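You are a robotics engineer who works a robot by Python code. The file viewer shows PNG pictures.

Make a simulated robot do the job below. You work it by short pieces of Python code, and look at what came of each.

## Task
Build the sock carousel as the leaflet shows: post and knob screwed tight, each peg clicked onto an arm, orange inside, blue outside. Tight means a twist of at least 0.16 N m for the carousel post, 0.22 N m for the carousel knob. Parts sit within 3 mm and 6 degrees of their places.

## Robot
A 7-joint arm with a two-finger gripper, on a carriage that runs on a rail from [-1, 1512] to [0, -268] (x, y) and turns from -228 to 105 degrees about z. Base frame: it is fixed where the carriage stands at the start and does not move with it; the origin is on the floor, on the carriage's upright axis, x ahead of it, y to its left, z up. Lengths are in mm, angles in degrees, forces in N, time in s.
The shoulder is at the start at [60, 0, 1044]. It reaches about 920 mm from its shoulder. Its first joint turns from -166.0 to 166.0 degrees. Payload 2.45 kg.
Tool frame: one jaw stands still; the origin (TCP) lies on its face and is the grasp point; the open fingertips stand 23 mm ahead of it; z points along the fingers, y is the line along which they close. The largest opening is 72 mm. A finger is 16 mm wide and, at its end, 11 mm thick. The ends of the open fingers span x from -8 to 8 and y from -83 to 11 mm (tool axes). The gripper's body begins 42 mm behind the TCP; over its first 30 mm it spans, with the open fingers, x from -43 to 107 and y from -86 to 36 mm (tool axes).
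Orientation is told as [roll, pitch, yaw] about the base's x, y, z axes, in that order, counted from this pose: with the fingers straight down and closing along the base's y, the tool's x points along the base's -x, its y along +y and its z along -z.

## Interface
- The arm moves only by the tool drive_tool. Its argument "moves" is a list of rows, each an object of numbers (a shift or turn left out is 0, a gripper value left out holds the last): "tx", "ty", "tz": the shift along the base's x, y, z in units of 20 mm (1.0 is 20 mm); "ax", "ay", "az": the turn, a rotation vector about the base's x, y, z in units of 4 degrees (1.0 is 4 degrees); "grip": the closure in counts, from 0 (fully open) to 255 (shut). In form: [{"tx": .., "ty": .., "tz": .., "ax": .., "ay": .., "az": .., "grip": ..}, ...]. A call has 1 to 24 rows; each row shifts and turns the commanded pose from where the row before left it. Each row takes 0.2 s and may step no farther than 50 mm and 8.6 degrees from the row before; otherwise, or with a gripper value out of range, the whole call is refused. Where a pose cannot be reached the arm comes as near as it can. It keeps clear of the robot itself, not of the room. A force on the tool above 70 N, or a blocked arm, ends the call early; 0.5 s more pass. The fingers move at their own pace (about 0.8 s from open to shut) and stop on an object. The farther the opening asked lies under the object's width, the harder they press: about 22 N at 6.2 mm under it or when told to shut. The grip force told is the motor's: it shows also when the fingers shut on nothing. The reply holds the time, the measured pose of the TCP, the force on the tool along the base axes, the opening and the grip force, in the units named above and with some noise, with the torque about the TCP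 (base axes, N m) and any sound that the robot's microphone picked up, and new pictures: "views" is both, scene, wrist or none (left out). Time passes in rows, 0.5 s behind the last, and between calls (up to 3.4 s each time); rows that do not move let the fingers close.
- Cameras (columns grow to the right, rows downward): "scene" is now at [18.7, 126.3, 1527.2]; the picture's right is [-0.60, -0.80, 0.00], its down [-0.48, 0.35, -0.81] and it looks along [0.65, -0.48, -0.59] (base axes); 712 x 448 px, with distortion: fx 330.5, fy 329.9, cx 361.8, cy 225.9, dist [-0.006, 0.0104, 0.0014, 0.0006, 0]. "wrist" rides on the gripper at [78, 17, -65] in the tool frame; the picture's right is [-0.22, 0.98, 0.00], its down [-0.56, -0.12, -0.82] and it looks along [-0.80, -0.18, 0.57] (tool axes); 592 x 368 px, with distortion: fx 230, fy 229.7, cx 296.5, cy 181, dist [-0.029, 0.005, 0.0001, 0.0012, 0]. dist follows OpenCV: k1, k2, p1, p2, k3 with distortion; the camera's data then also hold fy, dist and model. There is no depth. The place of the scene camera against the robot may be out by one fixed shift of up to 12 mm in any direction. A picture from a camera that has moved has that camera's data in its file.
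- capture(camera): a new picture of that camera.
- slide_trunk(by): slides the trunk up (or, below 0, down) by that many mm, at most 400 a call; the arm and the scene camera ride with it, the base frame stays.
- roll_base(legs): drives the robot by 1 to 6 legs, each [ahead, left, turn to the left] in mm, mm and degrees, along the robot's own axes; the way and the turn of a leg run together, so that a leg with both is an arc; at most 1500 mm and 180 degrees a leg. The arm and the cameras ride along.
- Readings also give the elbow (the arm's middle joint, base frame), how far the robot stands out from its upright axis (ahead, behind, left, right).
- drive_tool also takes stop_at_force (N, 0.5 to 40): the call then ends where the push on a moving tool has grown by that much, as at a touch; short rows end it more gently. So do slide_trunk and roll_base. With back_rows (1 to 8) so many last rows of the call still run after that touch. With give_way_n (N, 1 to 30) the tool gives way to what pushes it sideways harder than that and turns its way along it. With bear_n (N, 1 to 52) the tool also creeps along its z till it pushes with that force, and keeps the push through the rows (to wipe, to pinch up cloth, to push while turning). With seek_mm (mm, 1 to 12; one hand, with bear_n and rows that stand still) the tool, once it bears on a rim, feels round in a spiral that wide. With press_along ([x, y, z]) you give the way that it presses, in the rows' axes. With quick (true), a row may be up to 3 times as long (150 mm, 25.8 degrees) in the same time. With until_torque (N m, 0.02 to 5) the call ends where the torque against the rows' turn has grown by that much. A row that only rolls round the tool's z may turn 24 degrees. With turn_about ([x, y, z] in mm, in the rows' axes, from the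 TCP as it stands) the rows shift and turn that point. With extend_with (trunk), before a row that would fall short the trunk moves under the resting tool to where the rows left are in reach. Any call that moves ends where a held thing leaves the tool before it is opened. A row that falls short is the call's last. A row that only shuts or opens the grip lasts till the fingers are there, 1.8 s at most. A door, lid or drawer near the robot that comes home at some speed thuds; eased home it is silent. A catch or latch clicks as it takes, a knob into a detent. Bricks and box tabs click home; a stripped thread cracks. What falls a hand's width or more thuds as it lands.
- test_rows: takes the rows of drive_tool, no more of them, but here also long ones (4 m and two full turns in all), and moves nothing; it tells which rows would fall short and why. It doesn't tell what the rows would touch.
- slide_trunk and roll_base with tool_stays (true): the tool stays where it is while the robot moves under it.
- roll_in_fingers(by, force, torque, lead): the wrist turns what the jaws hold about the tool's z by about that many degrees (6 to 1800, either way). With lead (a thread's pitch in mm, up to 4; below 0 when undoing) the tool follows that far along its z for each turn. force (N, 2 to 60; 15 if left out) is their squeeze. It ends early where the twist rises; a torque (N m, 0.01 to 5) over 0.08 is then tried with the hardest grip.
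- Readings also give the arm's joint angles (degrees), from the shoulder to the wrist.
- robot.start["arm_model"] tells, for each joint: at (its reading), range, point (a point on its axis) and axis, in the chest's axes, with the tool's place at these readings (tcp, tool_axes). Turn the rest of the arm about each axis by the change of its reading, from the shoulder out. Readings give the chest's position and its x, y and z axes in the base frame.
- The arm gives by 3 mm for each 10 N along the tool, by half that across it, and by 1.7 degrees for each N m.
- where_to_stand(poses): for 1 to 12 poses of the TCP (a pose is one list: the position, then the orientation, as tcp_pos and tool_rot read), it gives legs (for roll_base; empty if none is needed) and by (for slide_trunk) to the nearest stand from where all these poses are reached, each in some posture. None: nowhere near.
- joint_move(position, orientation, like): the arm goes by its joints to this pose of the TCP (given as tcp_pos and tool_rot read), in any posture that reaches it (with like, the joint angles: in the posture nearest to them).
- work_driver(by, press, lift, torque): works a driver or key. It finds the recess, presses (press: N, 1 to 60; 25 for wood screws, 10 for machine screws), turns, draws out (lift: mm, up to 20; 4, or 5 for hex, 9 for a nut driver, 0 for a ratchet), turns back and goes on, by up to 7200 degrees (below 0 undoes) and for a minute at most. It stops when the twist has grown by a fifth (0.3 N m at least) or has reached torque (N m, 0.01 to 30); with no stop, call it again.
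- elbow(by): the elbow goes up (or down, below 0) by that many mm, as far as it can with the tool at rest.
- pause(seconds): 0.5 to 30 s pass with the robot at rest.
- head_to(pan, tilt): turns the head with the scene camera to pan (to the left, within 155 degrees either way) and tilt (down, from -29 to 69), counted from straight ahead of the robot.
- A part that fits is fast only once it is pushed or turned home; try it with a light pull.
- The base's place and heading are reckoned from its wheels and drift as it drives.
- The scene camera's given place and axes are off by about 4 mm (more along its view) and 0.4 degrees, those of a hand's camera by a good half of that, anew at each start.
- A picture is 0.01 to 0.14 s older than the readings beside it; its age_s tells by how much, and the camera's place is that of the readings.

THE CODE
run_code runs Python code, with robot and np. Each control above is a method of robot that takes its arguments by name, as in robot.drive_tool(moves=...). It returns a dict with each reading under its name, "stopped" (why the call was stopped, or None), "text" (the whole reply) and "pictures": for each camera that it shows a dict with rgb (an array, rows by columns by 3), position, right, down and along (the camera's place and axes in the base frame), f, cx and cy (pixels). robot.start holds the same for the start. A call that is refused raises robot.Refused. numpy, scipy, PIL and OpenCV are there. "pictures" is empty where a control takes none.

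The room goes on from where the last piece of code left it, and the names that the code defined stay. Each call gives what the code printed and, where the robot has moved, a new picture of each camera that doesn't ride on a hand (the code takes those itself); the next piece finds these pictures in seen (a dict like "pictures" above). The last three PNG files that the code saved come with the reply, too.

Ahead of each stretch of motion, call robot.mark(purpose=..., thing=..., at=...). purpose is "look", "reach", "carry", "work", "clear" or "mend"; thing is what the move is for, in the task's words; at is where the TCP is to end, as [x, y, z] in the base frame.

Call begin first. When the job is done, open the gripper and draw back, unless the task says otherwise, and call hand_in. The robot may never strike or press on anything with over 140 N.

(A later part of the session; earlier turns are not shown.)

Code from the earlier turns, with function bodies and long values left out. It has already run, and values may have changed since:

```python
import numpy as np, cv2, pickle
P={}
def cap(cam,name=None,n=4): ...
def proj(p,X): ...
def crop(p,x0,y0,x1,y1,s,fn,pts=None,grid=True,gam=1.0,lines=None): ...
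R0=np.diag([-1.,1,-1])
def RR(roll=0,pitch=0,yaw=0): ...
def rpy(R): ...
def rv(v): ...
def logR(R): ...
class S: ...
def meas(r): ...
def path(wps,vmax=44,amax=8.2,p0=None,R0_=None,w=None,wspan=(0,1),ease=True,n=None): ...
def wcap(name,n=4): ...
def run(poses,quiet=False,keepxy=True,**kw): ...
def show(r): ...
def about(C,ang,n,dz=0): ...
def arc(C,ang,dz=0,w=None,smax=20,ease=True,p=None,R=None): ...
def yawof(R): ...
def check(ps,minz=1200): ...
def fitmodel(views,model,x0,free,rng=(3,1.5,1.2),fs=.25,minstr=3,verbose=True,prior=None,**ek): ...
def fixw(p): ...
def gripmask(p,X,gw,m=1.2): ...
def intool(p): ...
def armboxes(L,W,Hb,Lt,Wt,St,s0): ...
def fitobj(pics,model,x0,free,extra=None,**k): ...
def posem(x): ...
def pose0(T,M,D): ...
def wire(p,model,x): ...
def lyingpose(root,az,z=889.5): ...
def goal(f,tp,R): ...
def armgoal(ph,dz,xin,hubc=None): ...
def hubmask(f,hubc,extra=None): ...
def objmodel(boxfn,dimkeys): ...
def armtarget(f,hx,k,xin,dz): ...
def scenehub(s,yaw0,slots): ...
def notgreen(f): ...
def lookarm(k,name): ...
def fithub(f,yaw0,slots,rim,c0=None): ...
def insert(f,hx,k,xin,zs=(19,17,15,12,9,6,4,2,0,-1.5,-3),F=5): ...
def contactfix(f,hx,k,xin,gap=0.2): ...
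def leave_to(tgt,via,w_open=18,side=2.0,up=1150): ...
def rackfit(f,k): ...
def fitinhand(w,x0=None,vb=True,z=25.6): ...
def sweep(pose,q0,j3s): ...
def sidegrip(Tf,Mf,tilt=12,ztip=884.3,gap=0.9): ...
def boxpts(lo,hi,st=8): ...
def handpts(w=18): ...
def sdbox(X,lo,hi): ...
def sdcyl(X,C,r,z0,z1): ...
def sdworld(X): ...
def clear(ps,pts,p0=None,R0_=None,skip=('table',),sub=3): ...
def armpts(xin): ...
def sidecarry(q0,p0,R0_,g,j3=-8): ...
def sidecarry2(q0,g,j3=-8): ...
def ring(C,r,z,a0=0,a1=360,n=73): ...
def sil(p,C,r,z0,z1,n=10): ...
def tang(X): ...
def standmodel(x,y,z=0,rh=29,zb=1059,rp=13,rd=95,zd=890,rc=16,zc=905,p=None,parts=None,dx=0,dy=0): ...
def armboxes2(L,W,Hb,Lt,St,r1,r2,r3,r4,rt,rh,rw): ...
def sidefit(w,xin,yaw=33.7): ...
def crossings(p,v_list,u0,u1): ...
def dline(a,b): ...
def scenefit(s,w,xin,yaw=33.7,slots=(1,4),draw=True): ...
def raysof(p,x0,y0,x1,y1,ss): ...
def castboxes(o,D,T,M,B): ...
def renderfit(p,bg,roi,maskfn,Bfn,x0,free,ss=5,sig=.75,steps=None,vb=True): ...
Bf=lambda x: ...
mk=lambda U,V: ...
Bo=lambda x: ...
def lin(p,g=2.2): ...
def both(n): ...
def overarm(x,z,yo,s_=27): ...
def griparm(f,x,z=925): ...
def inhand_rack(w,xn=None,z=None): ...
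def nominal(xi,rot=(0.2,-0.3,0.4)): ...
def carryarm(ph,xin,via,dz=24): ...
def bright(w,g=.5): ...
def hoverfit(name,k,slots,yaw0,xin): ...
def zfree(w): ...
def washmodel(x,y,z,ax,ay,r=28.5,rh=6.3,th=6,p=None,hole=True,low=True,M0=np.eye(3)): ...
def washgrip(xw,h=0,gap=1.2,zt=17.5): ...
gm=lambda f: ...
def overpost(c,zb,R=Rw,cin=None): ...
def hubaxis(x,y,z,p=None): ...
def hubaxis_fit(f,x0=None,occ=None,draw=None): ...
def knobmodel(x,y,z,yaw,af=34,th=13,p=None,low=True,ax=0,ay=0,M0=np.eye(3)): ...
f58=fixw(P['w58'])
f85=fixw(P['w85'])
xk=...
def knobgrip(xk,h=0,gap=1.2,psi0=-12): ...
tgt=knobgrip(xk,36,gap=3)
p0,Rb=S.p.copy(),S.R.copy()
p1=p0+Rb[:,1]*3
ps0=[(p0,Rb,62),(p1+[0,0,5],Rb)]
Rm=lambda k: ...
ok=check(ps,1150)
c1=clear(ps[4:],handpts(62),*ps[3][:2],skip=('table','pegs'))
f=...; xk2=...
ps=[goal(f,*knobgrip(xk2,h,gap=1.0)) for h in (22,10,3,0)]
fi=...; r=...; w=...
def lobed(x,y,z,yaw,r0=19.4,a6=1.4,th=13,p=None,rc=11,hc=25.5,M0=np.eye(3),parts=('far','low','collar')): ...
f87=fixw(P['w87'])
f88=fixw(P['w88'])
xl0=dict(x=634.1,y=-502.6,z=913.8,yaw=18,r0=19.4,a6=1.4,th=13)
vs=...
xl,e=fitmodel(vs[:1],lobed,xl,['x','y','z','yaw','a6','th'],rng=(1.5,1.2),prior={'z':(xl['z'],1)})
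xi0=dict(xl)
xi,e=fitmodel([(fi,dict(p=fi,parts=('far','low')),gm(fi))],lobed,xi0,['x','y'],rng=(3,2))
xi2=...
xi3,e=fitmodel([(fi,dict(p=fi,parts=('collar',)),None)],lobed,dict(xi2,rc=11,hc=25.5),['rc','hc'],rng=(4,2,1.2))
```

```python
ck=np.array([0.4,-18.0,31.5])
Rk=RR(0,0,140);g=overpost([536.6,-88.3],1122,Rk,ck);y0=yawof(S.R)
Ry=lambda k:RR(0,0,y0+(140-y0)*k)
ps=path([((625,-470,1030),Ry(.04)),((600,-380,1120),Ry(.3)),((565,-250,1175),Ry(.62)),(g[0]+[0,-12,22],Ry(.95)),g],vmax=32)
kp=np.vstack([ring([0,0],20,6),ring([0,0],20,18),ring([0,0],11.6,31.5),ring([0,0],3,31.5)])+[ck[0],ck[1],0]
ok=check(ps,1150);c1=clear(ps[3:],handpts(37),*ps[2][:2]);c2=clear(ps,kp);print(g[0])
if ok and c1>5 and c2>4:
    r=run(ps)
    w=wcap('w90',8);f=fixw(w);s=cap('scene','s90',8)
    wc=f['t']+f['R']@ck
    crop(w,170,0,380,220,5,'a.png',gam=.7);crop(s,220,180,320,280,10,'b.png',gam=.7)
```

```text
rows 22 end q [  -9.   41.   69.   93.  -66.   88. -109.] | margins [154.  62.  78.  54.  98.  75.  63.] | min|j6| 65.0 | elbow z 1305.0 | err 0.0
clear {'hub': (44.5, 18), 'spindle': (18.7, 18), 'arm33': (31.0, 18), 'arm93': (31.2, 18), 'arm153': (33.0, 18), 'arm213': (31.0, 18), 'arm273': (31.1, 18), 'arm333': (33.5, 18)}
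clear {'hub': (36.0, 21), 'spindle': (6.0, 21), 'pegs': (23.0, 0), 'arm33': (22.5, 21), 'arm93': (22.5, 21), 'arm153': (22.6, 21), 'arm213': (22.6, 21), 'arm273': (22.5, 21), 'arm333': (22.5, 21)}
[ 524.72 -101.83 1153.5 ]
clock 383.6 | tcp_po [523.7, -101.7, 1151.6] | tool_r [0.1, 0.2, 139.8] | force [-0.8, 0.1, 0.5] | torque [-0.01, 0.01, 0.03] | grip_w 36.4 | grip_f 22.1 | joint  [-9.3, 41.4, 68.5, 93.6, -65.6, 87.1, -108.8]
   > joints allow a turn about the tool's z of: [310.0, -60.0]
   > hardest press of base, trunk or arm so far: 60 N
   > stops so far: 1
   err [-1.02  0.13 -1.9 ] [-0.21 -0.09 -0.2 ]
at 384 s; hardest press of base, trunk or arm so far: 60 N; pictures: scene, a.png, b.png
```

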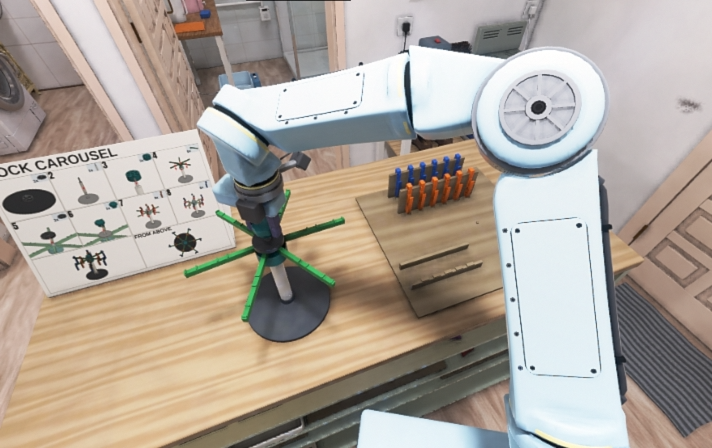

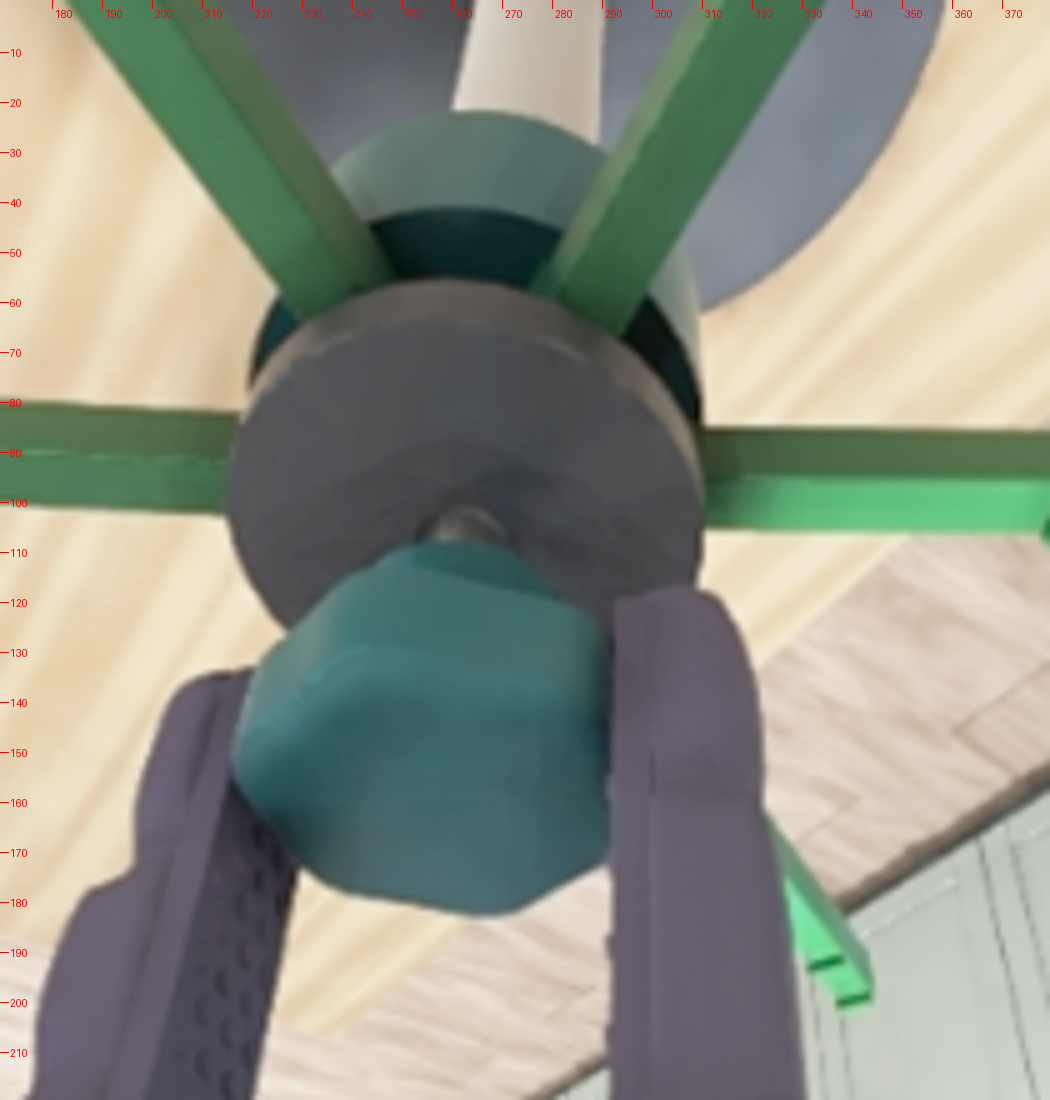

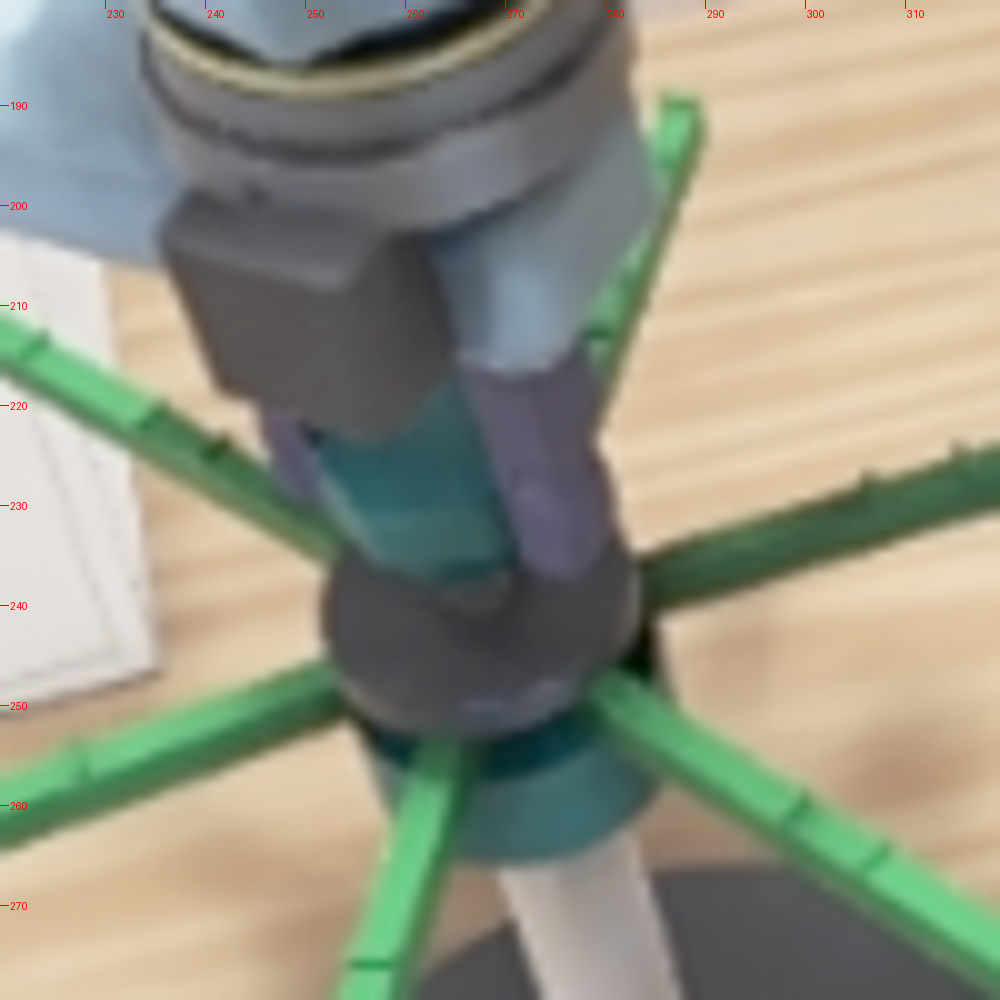

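```python
def axisfit(f,draw=True):
    wc=f['t']+f['R']@ck;c0=np.array([536.8,-88.5]);o=np.array(f['position'])
    occ=[(np.r_[c0,1105],29.5),(np.r_[c0,1098],29.5),(wc+[0,0,25],21),(wc+[0,0,14],21)]
    h=hubaxis_fit(f,occ=occ)
    def wm(x,y,z,p=None):
        a=np.degrees(np.arctan2(o[1]-y,o[0]-x));Xs=[ring([x,y],28.1,z,a+75,a+285,60),ring([x,y],28.1,z-7,a-70,a+70,40)];return np.vstack(Xs),np.vstack([tang(X) for X in Xs])
    def m(uv,X):
        ok=gripmask(f,X,f['gw'])
        for zc,rc in occ[2:]+[(wc,13)]:
            t=(zc[2]-o[2])/(X[:,2]-o[2]);Q=o+t[:,None]*(X-o);ok&=~(np.linalg.norm(Q[:,:2]-zc[:2],axis=1)<rc)
        return ok
    xw_,e=fitmodel([(f,{},m)],wm,dict(x=h['x'],y=h['y'],z=h['z']+19),['x','y','z'],rng=(2,1.5,1.2),prior={'z':(h['z']+19,.7)})
    X=wm(**xw_)[0];uv=proj(f,X)
    if draw: crop(f,190,0,340,150,7,'a.png',pts=uv[m(uv,X)],gam=.7)
    c=np.array([(h['x']+xw_['x'])/2,(h['y']+xw_['y'])/2]);print('knob bottom',wc.round(2),'axis',c.round(2),'off',(c-wc[:2]).round(2),'above washer',(wc[2]-xw_['z']).round(2));return c-wc[:2],wc[2]-xw_['z']
off,hh=axisfit(f)
Cc=S.p+S.R@ck;print(check(arc(Cc,-300,smax=8.4),1150))
```

```text
{'x': 537.26, 'y': -88.77, 'z': 1086.8} med 0.13 n 74
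{'x': 536.41, 'y': -87.66, 'z': 1105.29} med 0.11 n 57
knob bottom [ 536.18  -88.95 1120.32] axis [536.83 -88.21] off [0.65 0.74] above washer 15.03
rows 37 end q [-42.  27.  11.  90. -27.  75. 165.] | margins [122.  77.  79.  53.  99.  77.   7.] | min|j6| 75.0 | elbow z 1400.0 | err 0.0
True
at 384 s; hardest press of base, trunk or arm so far: 60 N; pictures: a.png
```

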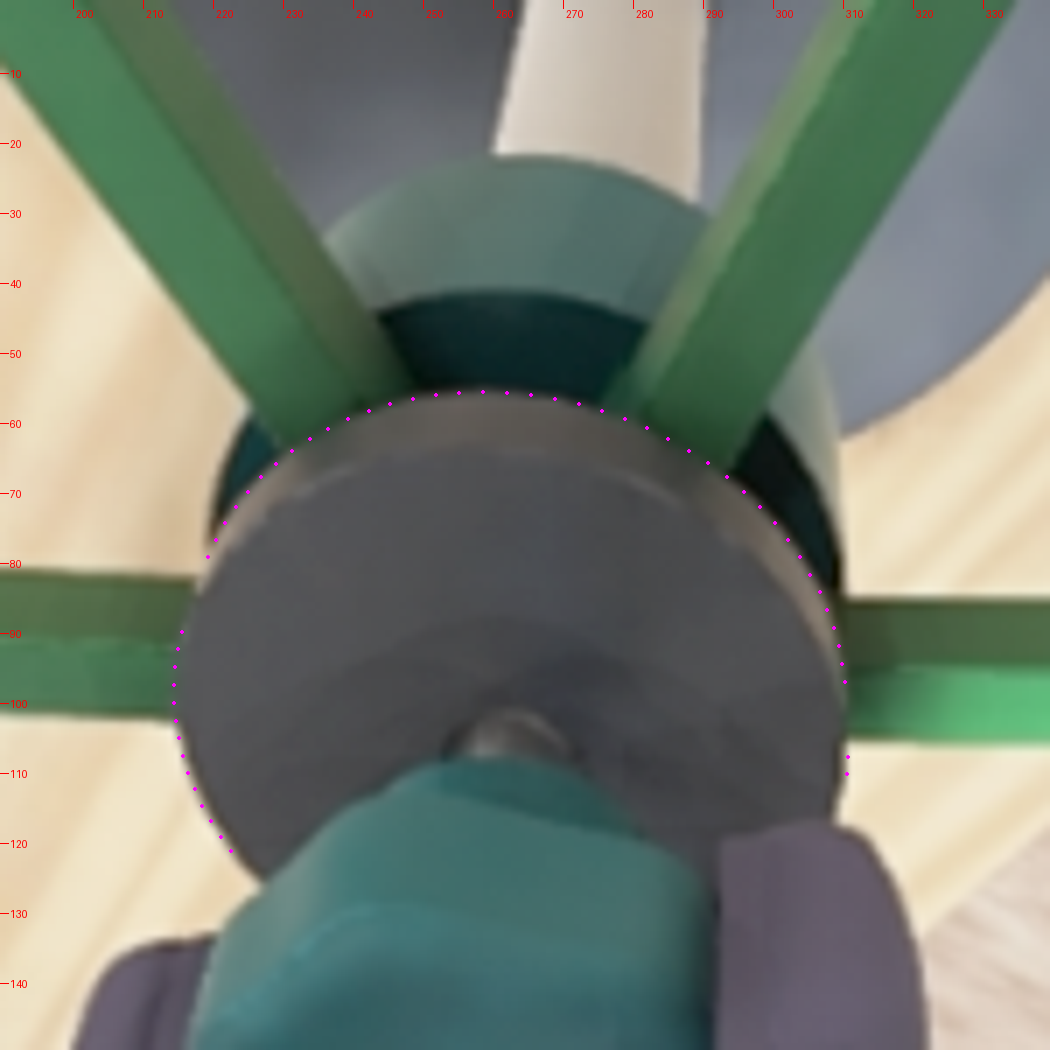

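```python
p=S.p+np.r_[off,0];zw=p[2]-hh
r=run([(np.r_[p[:2],zw+dz],S.R) for dz in (13,11,9,7,5,3,1)],stop_at_force=4);print('above washer',S.p[2]-zw)
w=wcap('w91',8);f=fixw(w);off,hh=axisfit(f)
```

```text
clock 385.5 | tcp_po [525.2, -101.5, 1142.8] | tool_r [0.0, 0.2, 140.3] | force [-0.2, 0.0, 0.3] | torque [-0.06, 0.02, 0.04] | grip_w 36.4 | grip_f 21.9 | joint  [-9.5, 42.0, 68.1, 94.4, -65.8, 85.8, -108.1]
   > joints allow a turn about the tool's z of: [360.0, -60.0]
   > hardest press of base, trunk or arm so far: 60 N
   > stops so far: 1
   > stopped in row 7: the force on the tool changed by as much as was asked; the commanded pose now lies on the row's line, as far along as the tool got
   err [-0.17 -0.41  0.  ] [-0.13 -0.15  0.3 ]
above washer 4.332422480012383
{'x': 536.92, 'y': -90.23, 'z': 1086.33} med 0.15 n 74
{'x': 536.24, 'y': -89.16, 'z': 1105.13} med 0.1 n 52
knob bottom [ 536.48  -89.9  1110.46] axis [536.58 -89.69] off [0.1 0.2] above washer 5.33
at 385 s; hardest press of base, trunk or arm so far: 60 N; pictures: scene, a.png
```

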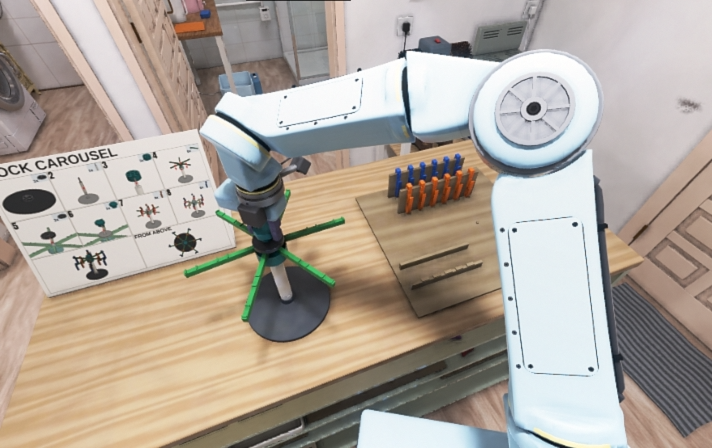

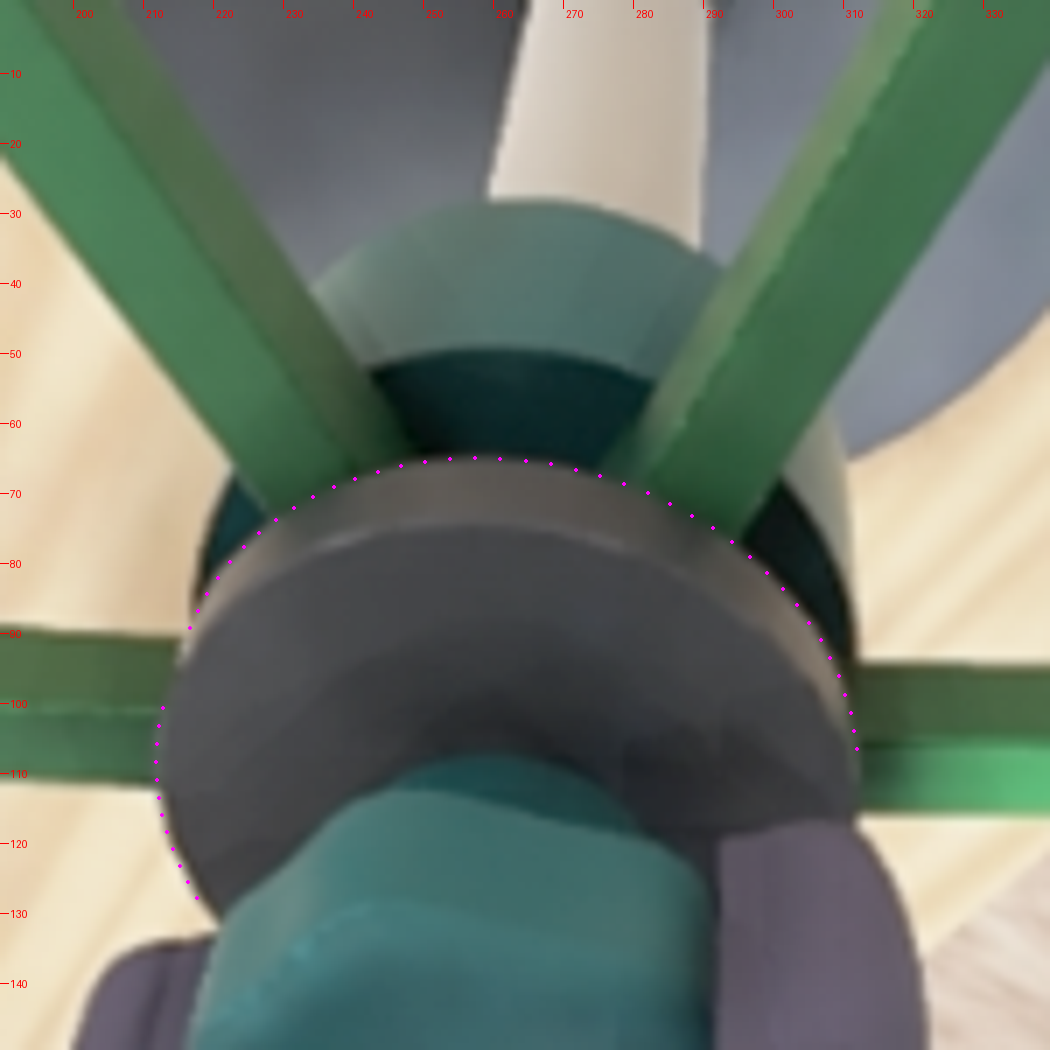

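```python
CK=(S.p+S.R@ck)[:2]
def twist(ang,step=15,dz=0,w=None,**kw):
    n=int(np.ceil(abs(ang)/step))+1;wt=np.ones(n)
    if n>2: wt[0]=wt[-1]=.5
    wt/=wt.sum();C=np.r_[CK,S.p[2]];rows=[dict(az=float(ang*k/4),tz=float(dz*k/20)) for k in wt]
    r=robot.drive_tool(moves=rows,turn_about=[float(v) for v in C-S.p],**kw);S.last=r;S.log.append(r);m=meas(r)
    if r['stopped']:
        d=(yawof(m[1])-yawof(S.R)-ang/2+180)%360-180+ang/2;S.p,S.R=m
    else:
        M=rv([0,0,ang]);S.p=C+M@(S.p-C)+[0,0,dz];S.R=M@S.R;d=ang
        if 'bear_n' in kw: S.p[2]=m[0][2]
    print('turned',round(d,1),end=' ');show(r);print('   err',(m[0]-S.p).round(1));return r
robot.mark(purpose='work',thing='carousel knob',at=[float(v) for v in np.r_[CK,1138]])
print(check(arc(CK,-270,smax=8.4),1150))
try: r=twist(-270,13,bear_n=4,until_torque=.12)
except robot.Refused as ex: print('refused',ex)
```

```text
rows 34 end q [-39.  30.  17.  88. -30.  74. 138.] | margins [125.  76.  79.  53.  99.  78.  34.] | min|j6| 74.0 | elbow z 1396.0 | err 0.0
True
refused row 2 steps farther than a row can; nothing moved
at 385 s; hardest press of base, trunk or arm so far: 60 N; pictures: scene
```

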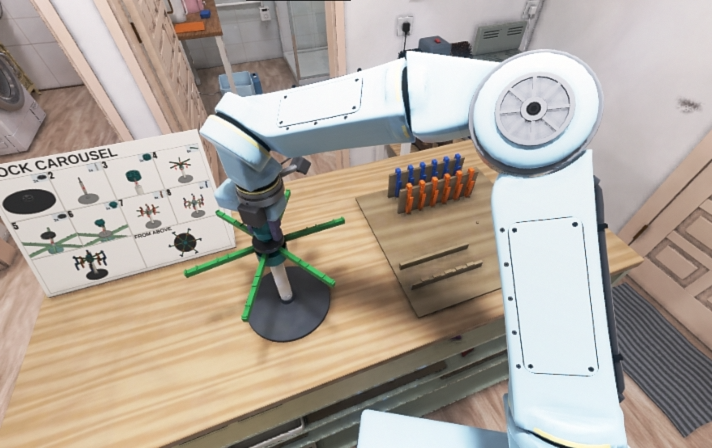

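```python
ps=arc(CK,-270,smax=8.4)
r=run(ps[:20],bear_n=4,until_torque=.12)
if not r['stopped']:
    r=run([(np.r_[p[0][:2],S.p[2]],p[1]) for p in ps[20:]],bear_n=4,until_torque=.12)
w=wcap('w92',8);f=fixw(w);off,hh=axisfit(f)
```

```text
clock 391.9 | tcp_po [543.6, -70.8, 1142.3] | tool_r [0.1, 0.0, -19.5] | force [1.2, 1.8, 2.8] | torque [0.01, 0.03, 0.01] | grip_w 36.4 | grip_f 21.6 | joint  [-30.7, 33.2, 34.8, 87.8, -41.8, 76.9, 38.7]
   > joints allow a turn about the tool's z of: [250.0, -220.0]
   > hardest press of base, trunk or arm so far: 60 N
   > stops so far: 1
   err [-0.05 -0.07  0.  ] [ 0.09 -0.03  0.05]
clock 395.1 | tcp_po [550.8, -100.3, 1142.2] | tool_r [-0.1, 0.1, -130.0] | force [-0.5, 1.1, 3.2] | torque [-0.01, 0.02, 0.03] | grip_w 36.4 | grip_f 21.8 | joint  [-44.5, 29.2, 8.2, 88.8, -24.8, 73.3, 134.6]
   > joints allow a turn about the tool's z of: [150.0, -330.0]
   > hardest press of base, trunk or arm so far: 60 N
   > stops so far: 1
   err [ 0.02 -0.86  0.  ] [0.14 0.01 0.  ]
{'x': 538.0, 'y': -88.21, 'z': 1087.55} med 0.15 n 71
{'x': 536.19, 'y': -88.49, 'z': 1104.69} med 0.08 n 53
knob bottom [ 536.86  -88.84 1109.13] axis [537.1  -88.35] off [0.24 0.5 ] above washer 4.44
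at 395 s; hardest press of base, trunk or arm so far: 60 N; pictures: scene, a.png
```

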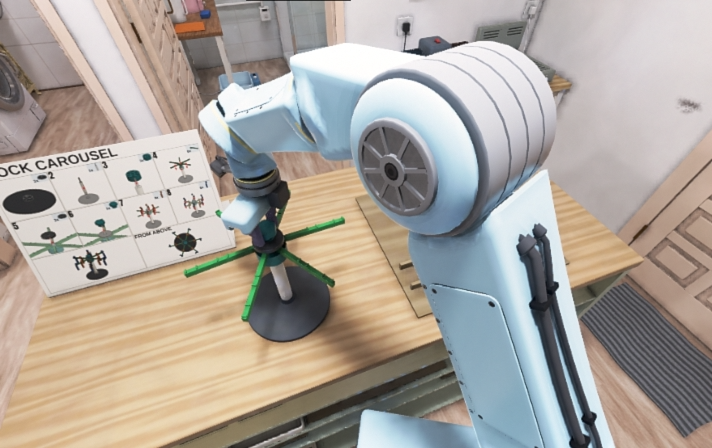

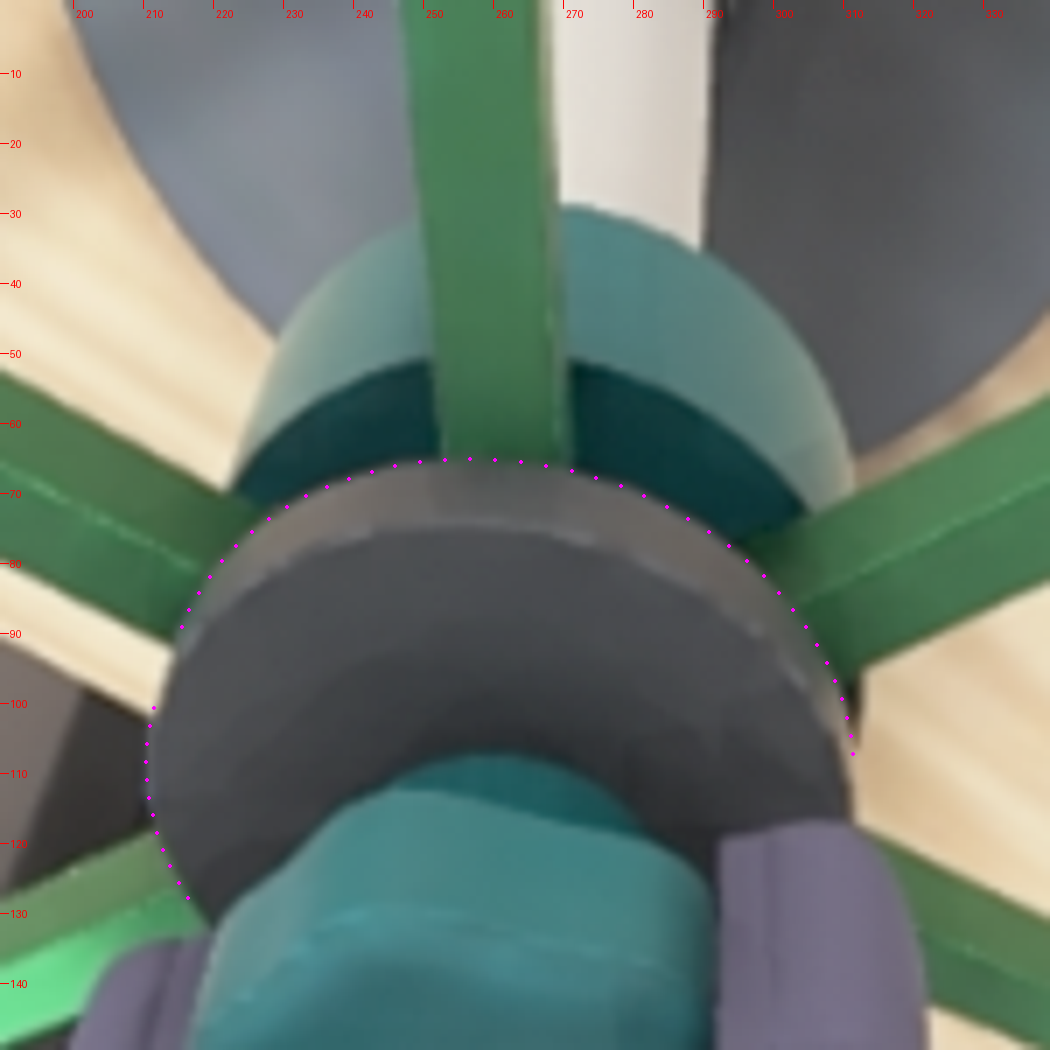

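```python
def arcq(ang,step,dz=0,p=None,R=None):
    p=S.p if p is None else p;R=S.R if R is None else R;C=np.r_[CK,p[2]]
    n=int(np.ceil(abs(ang)/step))+1;wt=np.ones(n);wt[0]=wt[-1]=.5
    return [(C+rv([0,0,ang*k])@(p-C)+[0,0,dz*k],rv([0,0,ang*k])@R) for k in np.cumsum(wt)/wt.sum()]
def regrip(ang=300,dz=0.6):
    C3=np.r_[CK,S.p[2]+dz];p=C3+S.R[:,1]*23.5
    ps=[(S.p,S.R,47),(p,S.R),(p,S.R)]+arcq(ang,20,p=p,R=S.R);R=ps[-1][1];p2=C3+R[:,1]*18.3
    ps+=[ps[-1],(p2,R),(p2,R,0)]
    if not check(ps,1150): return None
    r=run(ps,quick=True,quiet=True);print('regrip',r['stopped'],r['grip_width'],r['force'],r['torque'],r['joint angles']);return r
def stroke(ang=-300,step=15,tq=.09):
    ps=arcq(ang,step,dz=1.25*ang/360)
    if not check(ps,1150): return None
    r=run(ps,until_torque=tq,quiet=True,**({'quick':True} if step>8.5 else {}));show(r);return r
for i in range(2):
    r=regrip(dz=0.8 if i==0 else 0)
    if r is None or r['stopped'] or not 35<r['grip_width']<37.6: break
    r=stroke()
    if r is None or r['stopped']: break
w=wcap('w93',8);f=fixw(w);off,hh=axisfit(f)
fi=intool(w);fi['gw']=w['gw'];xi4,e=fitmodel([(fi,dict(p=fi,parts=('far','low')),gm(fi))],lobed,xi2,['x','y','z','yaw'],rng=(3,1.5,1.2))
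```

```text
rows 22 end q [ -10.   42.   67.   93.  -65.   86. -140.] | margins [119.  76.  80.  51.  99.  78.  32.] | min|j6| 74.0 | elbow z 1394.0 | err 0.0
regrip None 36.4 [1.1, 2.3, 1.7] [0.05, 0.01, -0.06] [-9.9, 42.0, 66.3, 93.1, -65.0, 85.5, -139.8]
rows 21 end q [-45.  29.   8.  89. -25.  74. 134.] | margins [119.  77.  81.  52. 100.  79.  38.] | min|j6| 74.0 | elbow z 1399.0 | err 0.0
clock 402.2 | tcp_po [519.8, -97.0, 1140.9] | tool_r [0.2, -0.1, 119.6] | force [0.7, 1.2, 0.2] | torque [0.04, 0.02, 0.02] | grip_w 36.4 | grip_f 21.9 | joint  [-13.3, 37.5, 59.8, 94.7, -57.4, 80.8, -90.2]
   > joints allow a turn about the tool's z of: [360.0, -90.0]
   > hardest press of base, trunk or arm so far: 60 N
   > stops so far: 1
   > stopped in row 5: the torque grew by the amount asked; the commanded pose is now the measured one
{'x': 537.9, 'y': -88.37, 'z': 1088.78} med 0.14 n 76
{'x': 537.24, 'y': -86.54, 'z': 1105.52} med 0.1 n 52
knob bottom [ 537.44  -87.85 1110.38] axis [537.57 -87.45] off [0.12 0.4 ] above washer 4.86
{'x': 0.92, 'y': -17.79, 'z': 5.62, 'yaw': 29.12} med 0.15 n 76
at 402 s; hardest press of base, trunk or arm so far: 60 N; pictures: scene, a.png
```

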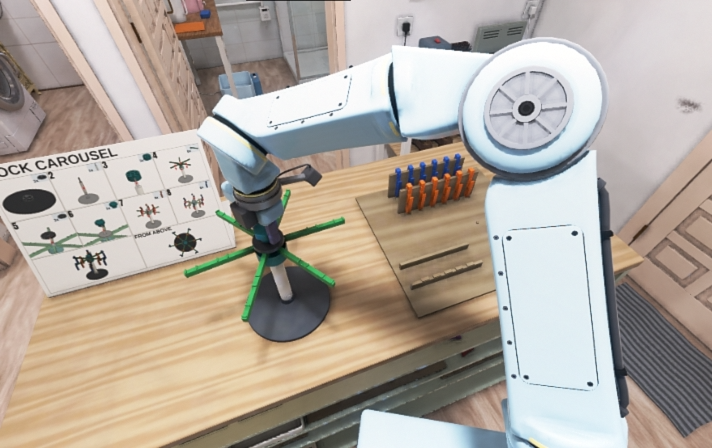

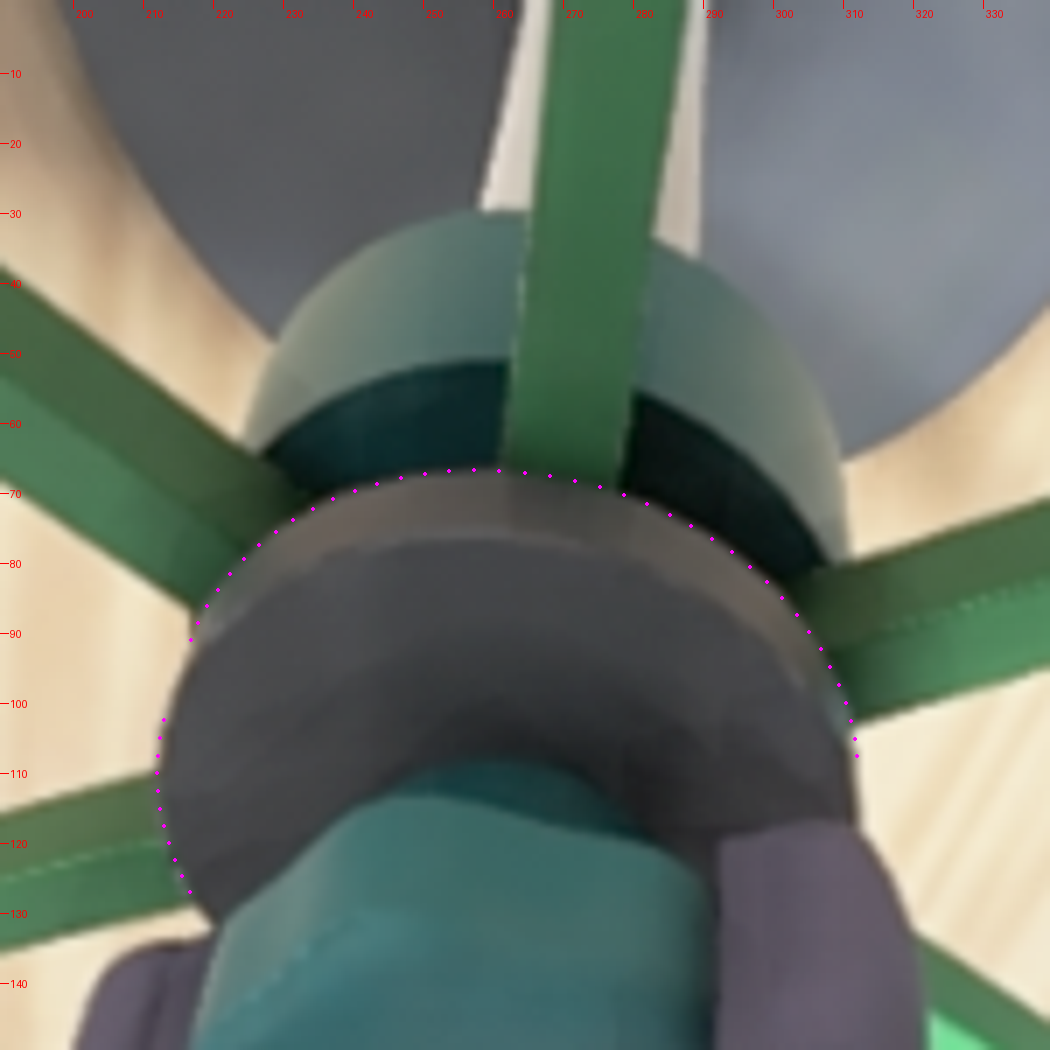

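```python
ck=np.array([0.0,-18.2,31.9]);CK=(S.p+S.R@ck)[:2]
r=stroke(-130-yawof(S.R),tq=.14)
if r is not None and not r['stopped']:
    r=regrip(dz=0)
    if r is not None and not r['stopped'] and 35<r['grip_width']<37.6: r=stroke(tq=.14)
w=wcap('w94',8);f=fixw(w);off,hh=axisfit(f)
fi=intool(w);fi['gw']=w['gw'];xi4,e=fitmodel([(fi,dict(p=fi,parts=('far','low')),gm(fi))],lobed,xi2,['x','y','z','yaw'],rng=(3,1.5,1.2))
```

```text
rows 18 end q [-45.  29.   8.  89. -25.  73. 135.] | margins [119.  81.  88.  52. 108.  84.  37.] | min|j6| 73.0 | elbow z 1416.0 | err 0.0
clock 408.3 | tcp_po [550.4, -100.0, 1139.6] | tool_r [0.2, 0.1, -130.3] | force [-1.2, 0.4, 2.3] | torque [0.0, -0.02, 0.03] | grip_w 36.4 | grip_f 21.5 | joint  [-46.0, 29.1, 6.0, 88.9, -23.8, 73.1, 134.1]
   > joints allow a turn about the tool's z of: [150.0, -330.0]
   > hardest press of base, trunk or arm so far: 60 N
   > stops so far: 1
rows 22 end q [ -10.   42.   66.   93.  -64.   85. -140.] | margins [118.  76.  81.  51. 100.  79.  32.] | min|j6| 73.0 | elbow z 1396.0 | err 0.0
regrip None 35.9 [1.0, 1.2, 0.1] [0.06, 0.01, -0.03] [-10.0, 41.9, 66.0, 93.4, -64.6, 84.9, -139.8]
rows 21 end q [-46.  29.   7.  89. -24.  73. 135.] | margins [118.  77.  82.  52. 101.  79.  37.] | min|j6| 73.0 | elbow z 1399.0 | err 0.0
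clock 420.4 | tcp_po [550.6, -101.1, 1139.2] | tool_r [-0.1, 0.0, -129.8] | force [-1.0, 1.1, -0.1] | torque [-0.03, -0.01, 0.03] | grip_w 35.9 | grip_f 21.7 | joint  [-44.4, 29.4, 8.3, 89.2, -24.7, 72.8, 134.5]
   > joints allow a turn about the tool's z of: [150.0, -330.0]
   > hardest press of base, trunk or arm so far: 60 N
   > stops so far: 1
{'x': 538.46, 'y': -89.01, 'z': 1087.75} med 0.15 n 73
{'x': 536.86, 'y': -89.3, 'z': 1105.5} med 0.12 n 52
knob bottom [ 536.87  -89.82 1106.18] axis [537.66 -89.15] off [0.79 0.67] above washer 0.68
{'x': 1.18, 'y': -17.87, 'z': 4.97, 'yaw': 28.56} med 0.09 n 64
at 420 s; hardest press of base, trunk or arm so far: 60 N; pictures: scene, a.png
```

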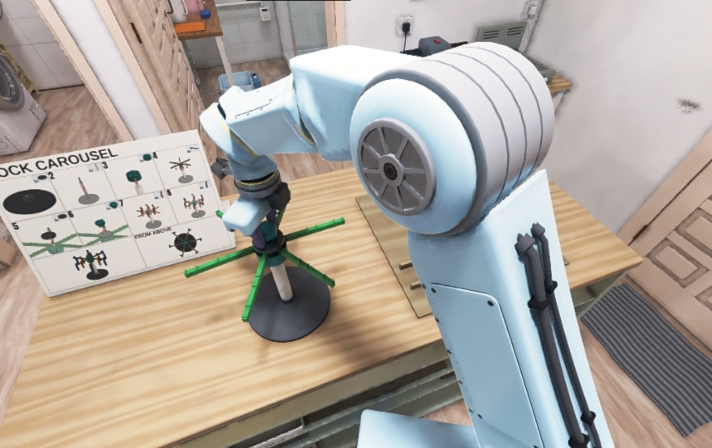

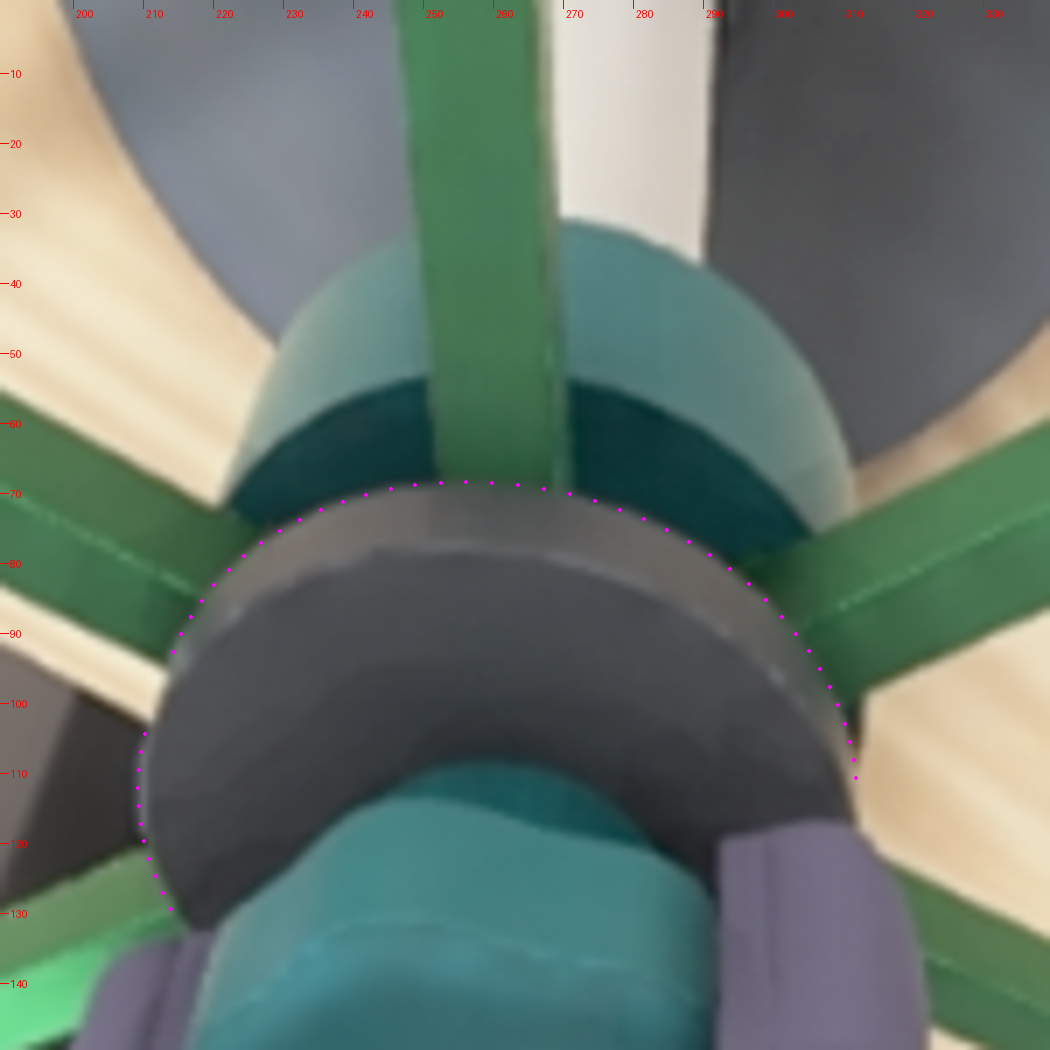

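```python
for i in range(2):
    r=regrip(dz=0.3)
    if r is None or r['stopped'] or not 35<r['grip_width']<37.6: break
    r=stroke(step=6.5,tq=.12)
    if r is None or r['stopped']: break
w=wcap('w95',8);f=fixw(w);off,hh=axisfit(f)
fi=intool(w);fi['gw']=w['gw'];xi4,e=fitmodel([(fi,dict(p=fi,parts=('far','low')),gm(fi))],lobed,xi2,['x','y','z','yaw'],rng=(3,1.5,1.2))
```

```text
rows 22 end q [ -10.   42.   67.   93.  -66.   86. -139.] | margins [119.  76.  80.  51.  98.  78.  33.] | min|j6| 73.0 | elbow z 1393.0 | err 0.0
regrip None 36.3 [0.2, 0.3, 1.2] [0.12, 0.0, -0.05] [-9.9, 42.5, 66.5, 93.2, -65.6, 85.6, -139.6]
rows 48 end q [-45.  29.   8.  89. -25.  73. 135.] | margins [119.  76.  81.  52.  99.  79.  36.] | min|j6| 73.0 | elbow z 1395.0 | err 0.0
clock 437.9 | tcp_po [551.4, -99.7, 1137.6] | tool_r [0.0, -0.1, -129.7] | force [0.2, 2.0, 0.6] | torque [0.01, -0.02, 0.0] | grip_w 36.3 | grip_f 21.8 | joint  [-45.1, 29.4, 7.3, 89.1, -24.3, 72.8, 134.1]
   > joints allow a turn about the tool's z of: [150.0, -330.0]
   > hardest press of base, trunk or arm so far: 60 N
   > stops so far: 1
rows 22 end q [ -10.   42.   66.   93.  -65.   85. -139.] | margins [119.  76.  81.  51.  99.  79.  32.] | min|j6| 73.0 | elbow z 1394.0 | err 0.0
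regrip None 36.3 [0.9, 1.6, 0.5] [0.04, -0.03, -0.02] [-10.1, 42.4, 66.2, 92.9, -65.2, 85.8, -140.2]
rows 48 end q [-45.  29.   8.  89. -25.  73. 135.] | margins [119.  76.  81.  52.  99.  79.  36.] | min|j6| 73.0 | elbow z 1395.0 | err 0.0
clock 455.4 | tcp_po [554.0, -93.5, 1139.5] | tool_r [0.2, 0.0, -110.8] | force [-0.6, 0.2, -0.4] | torque [-0.02, 0.0, -0.13] | grip_w 36.3 | grip_f 22.2 | joint  [-42.3, 30.2, 12.4, 88.0, -27.6, 73.5, 117.8]
   > joints allow a turn about the tool's z of: [160.0, -310.0]
   > hardest press of base, trunk or arm so far: 60 N
   > stops so far: 1
   > stopped in row 21: the torque grew by the amount asked; the commanded pose is now the measured one
{'x': 537.43, 'y': -87.11, 'z': 1088.85} med 0.08 n 71
{'x': 536.12, 'y': -88.32, 'z': 1105.23} med 0.07 n 50
knob bottom [ 536.64  -87.83 1106.96] axis [536.77 -87.72] off [0.13 0.12] above washer 1.73
{'x': 0.39, 'y': -17.76, 'z': 6.44, 'yaw': 28.16} med 0.12 n 71
at 455 s; hardest press of base, trunk or arm so far: 60 N; pictures: scene, a.png
```

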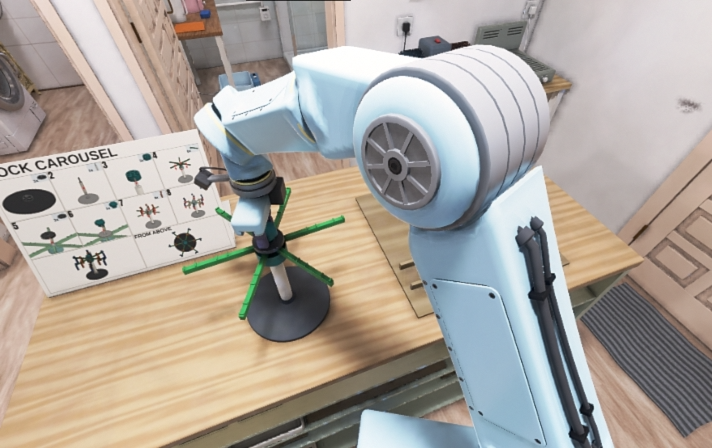

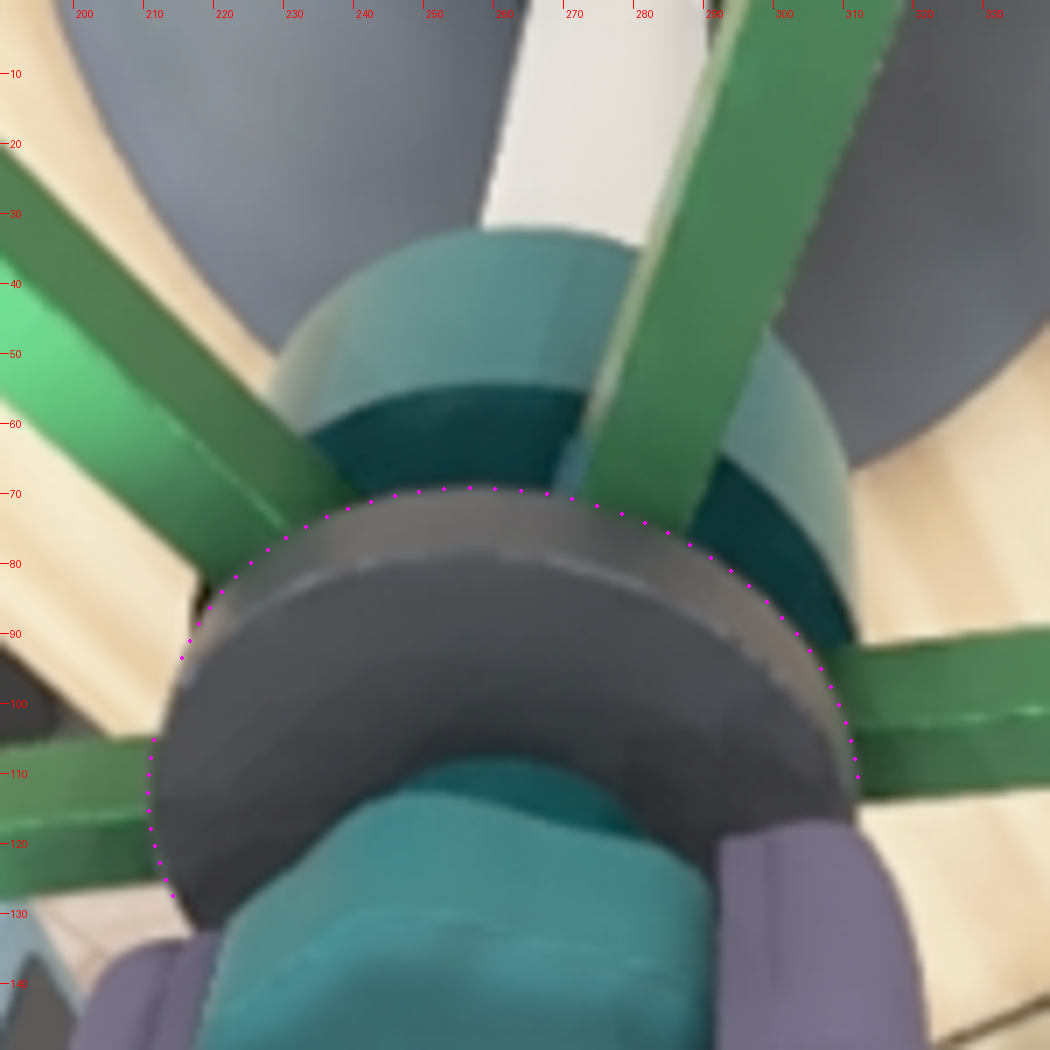

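```python
CK=(S.p+S.R@ck)[:2]
def taxis(r):
    d=S.p[:2]-CK;F=np.array(r['force']);return r['torque'][2]+(d[0]*F[1]-d[1]*F[0])/1000
for i,a in enumerate((4,3,2.5,2.5,2,2)):
    r=run(about(np.r_[CK,S.p[2]],-a,1),quiet=True);T_=taxis(r)
    print(r['tool_rot'][2],round(yawof(S.R),1),'T',round(T_,3),r['torque'],r['force'],r['grip_width'],[l for l in r['text'].split('\n') if 'heard' in l])
    if T_>=.28: break
```

```text
-114.2 -114.8 T 0.211 [0.01, 0.01, 0.19] [0.0, 1.3, -0.3] 36.3 []
-117.3 -117.8 T 0.234 [-0.01, -0.01, 0.23] [-0.8, 0.7, -0.9] 36.3 []
-119.8 -120.3 T 0.233 [-0.02, -0.03, 0.23] [1.5, -0.7, -0.2] 36.3 []
-122.0 -122.8 T 0.272 [-0.01, -0.01, 0.26] [0.6, 0.4, -0.6] 36.3 []
-124.0 -124.8 T 0.308 [0.04, 0.0, 0.29] [1.2, 0.4, -0.3] 36.3 []
at 458 s; hardest press of base, trunk or arm so far: 60 N; pictures: scene
```

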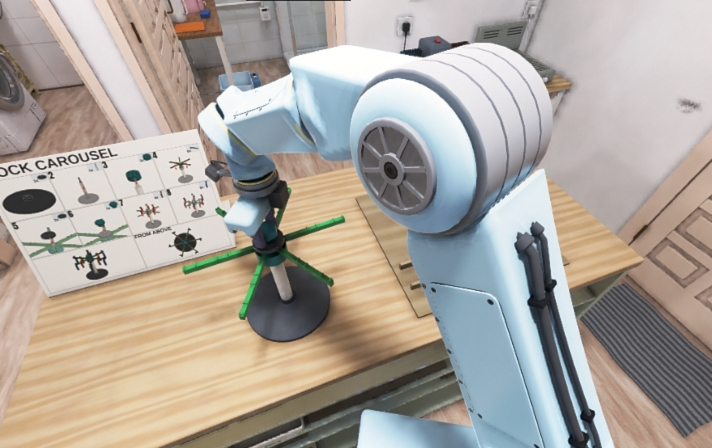

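```python
best=[]
for nm,p in P.items():
    if nm.startswith('w') and 'position' in p:
        c=np.array([800,120,960.]);uv=proj(p,c)[0];d=(c-np.array(p['position']))@np.array(p['along'])
        if d>0 and 40<uv[0]<550 and 20<uv[1]<235: best.append((round(np.linalg.norm(c-np.array(p['position']))),nm,uv.round(0)))
print(sorted(best,key=lambda b:b[0])[:8])
crop(P['s82'],50,170,240,300,7,'a.png')
crop(P['w58'],410,145,592,240,7,'b.png')
```

```text
[(428, 'w15', array([ 66., 160.])), (429, 'w76', array([142., 180.])), (433, 'w10', array([172.,  56.])), (435, 'w8', array([408.,  38.])), (437, 'w14', array([ 63., 159.])), (437, 'w75', array([148., 171.])), (440, 'w74', array([145., 168.])), (460, 'w93', array([ 59., 120.]))]
at 458 s; hardest press of base, trunk or arm so far: 60 N; pictures: a.png, b.png
```

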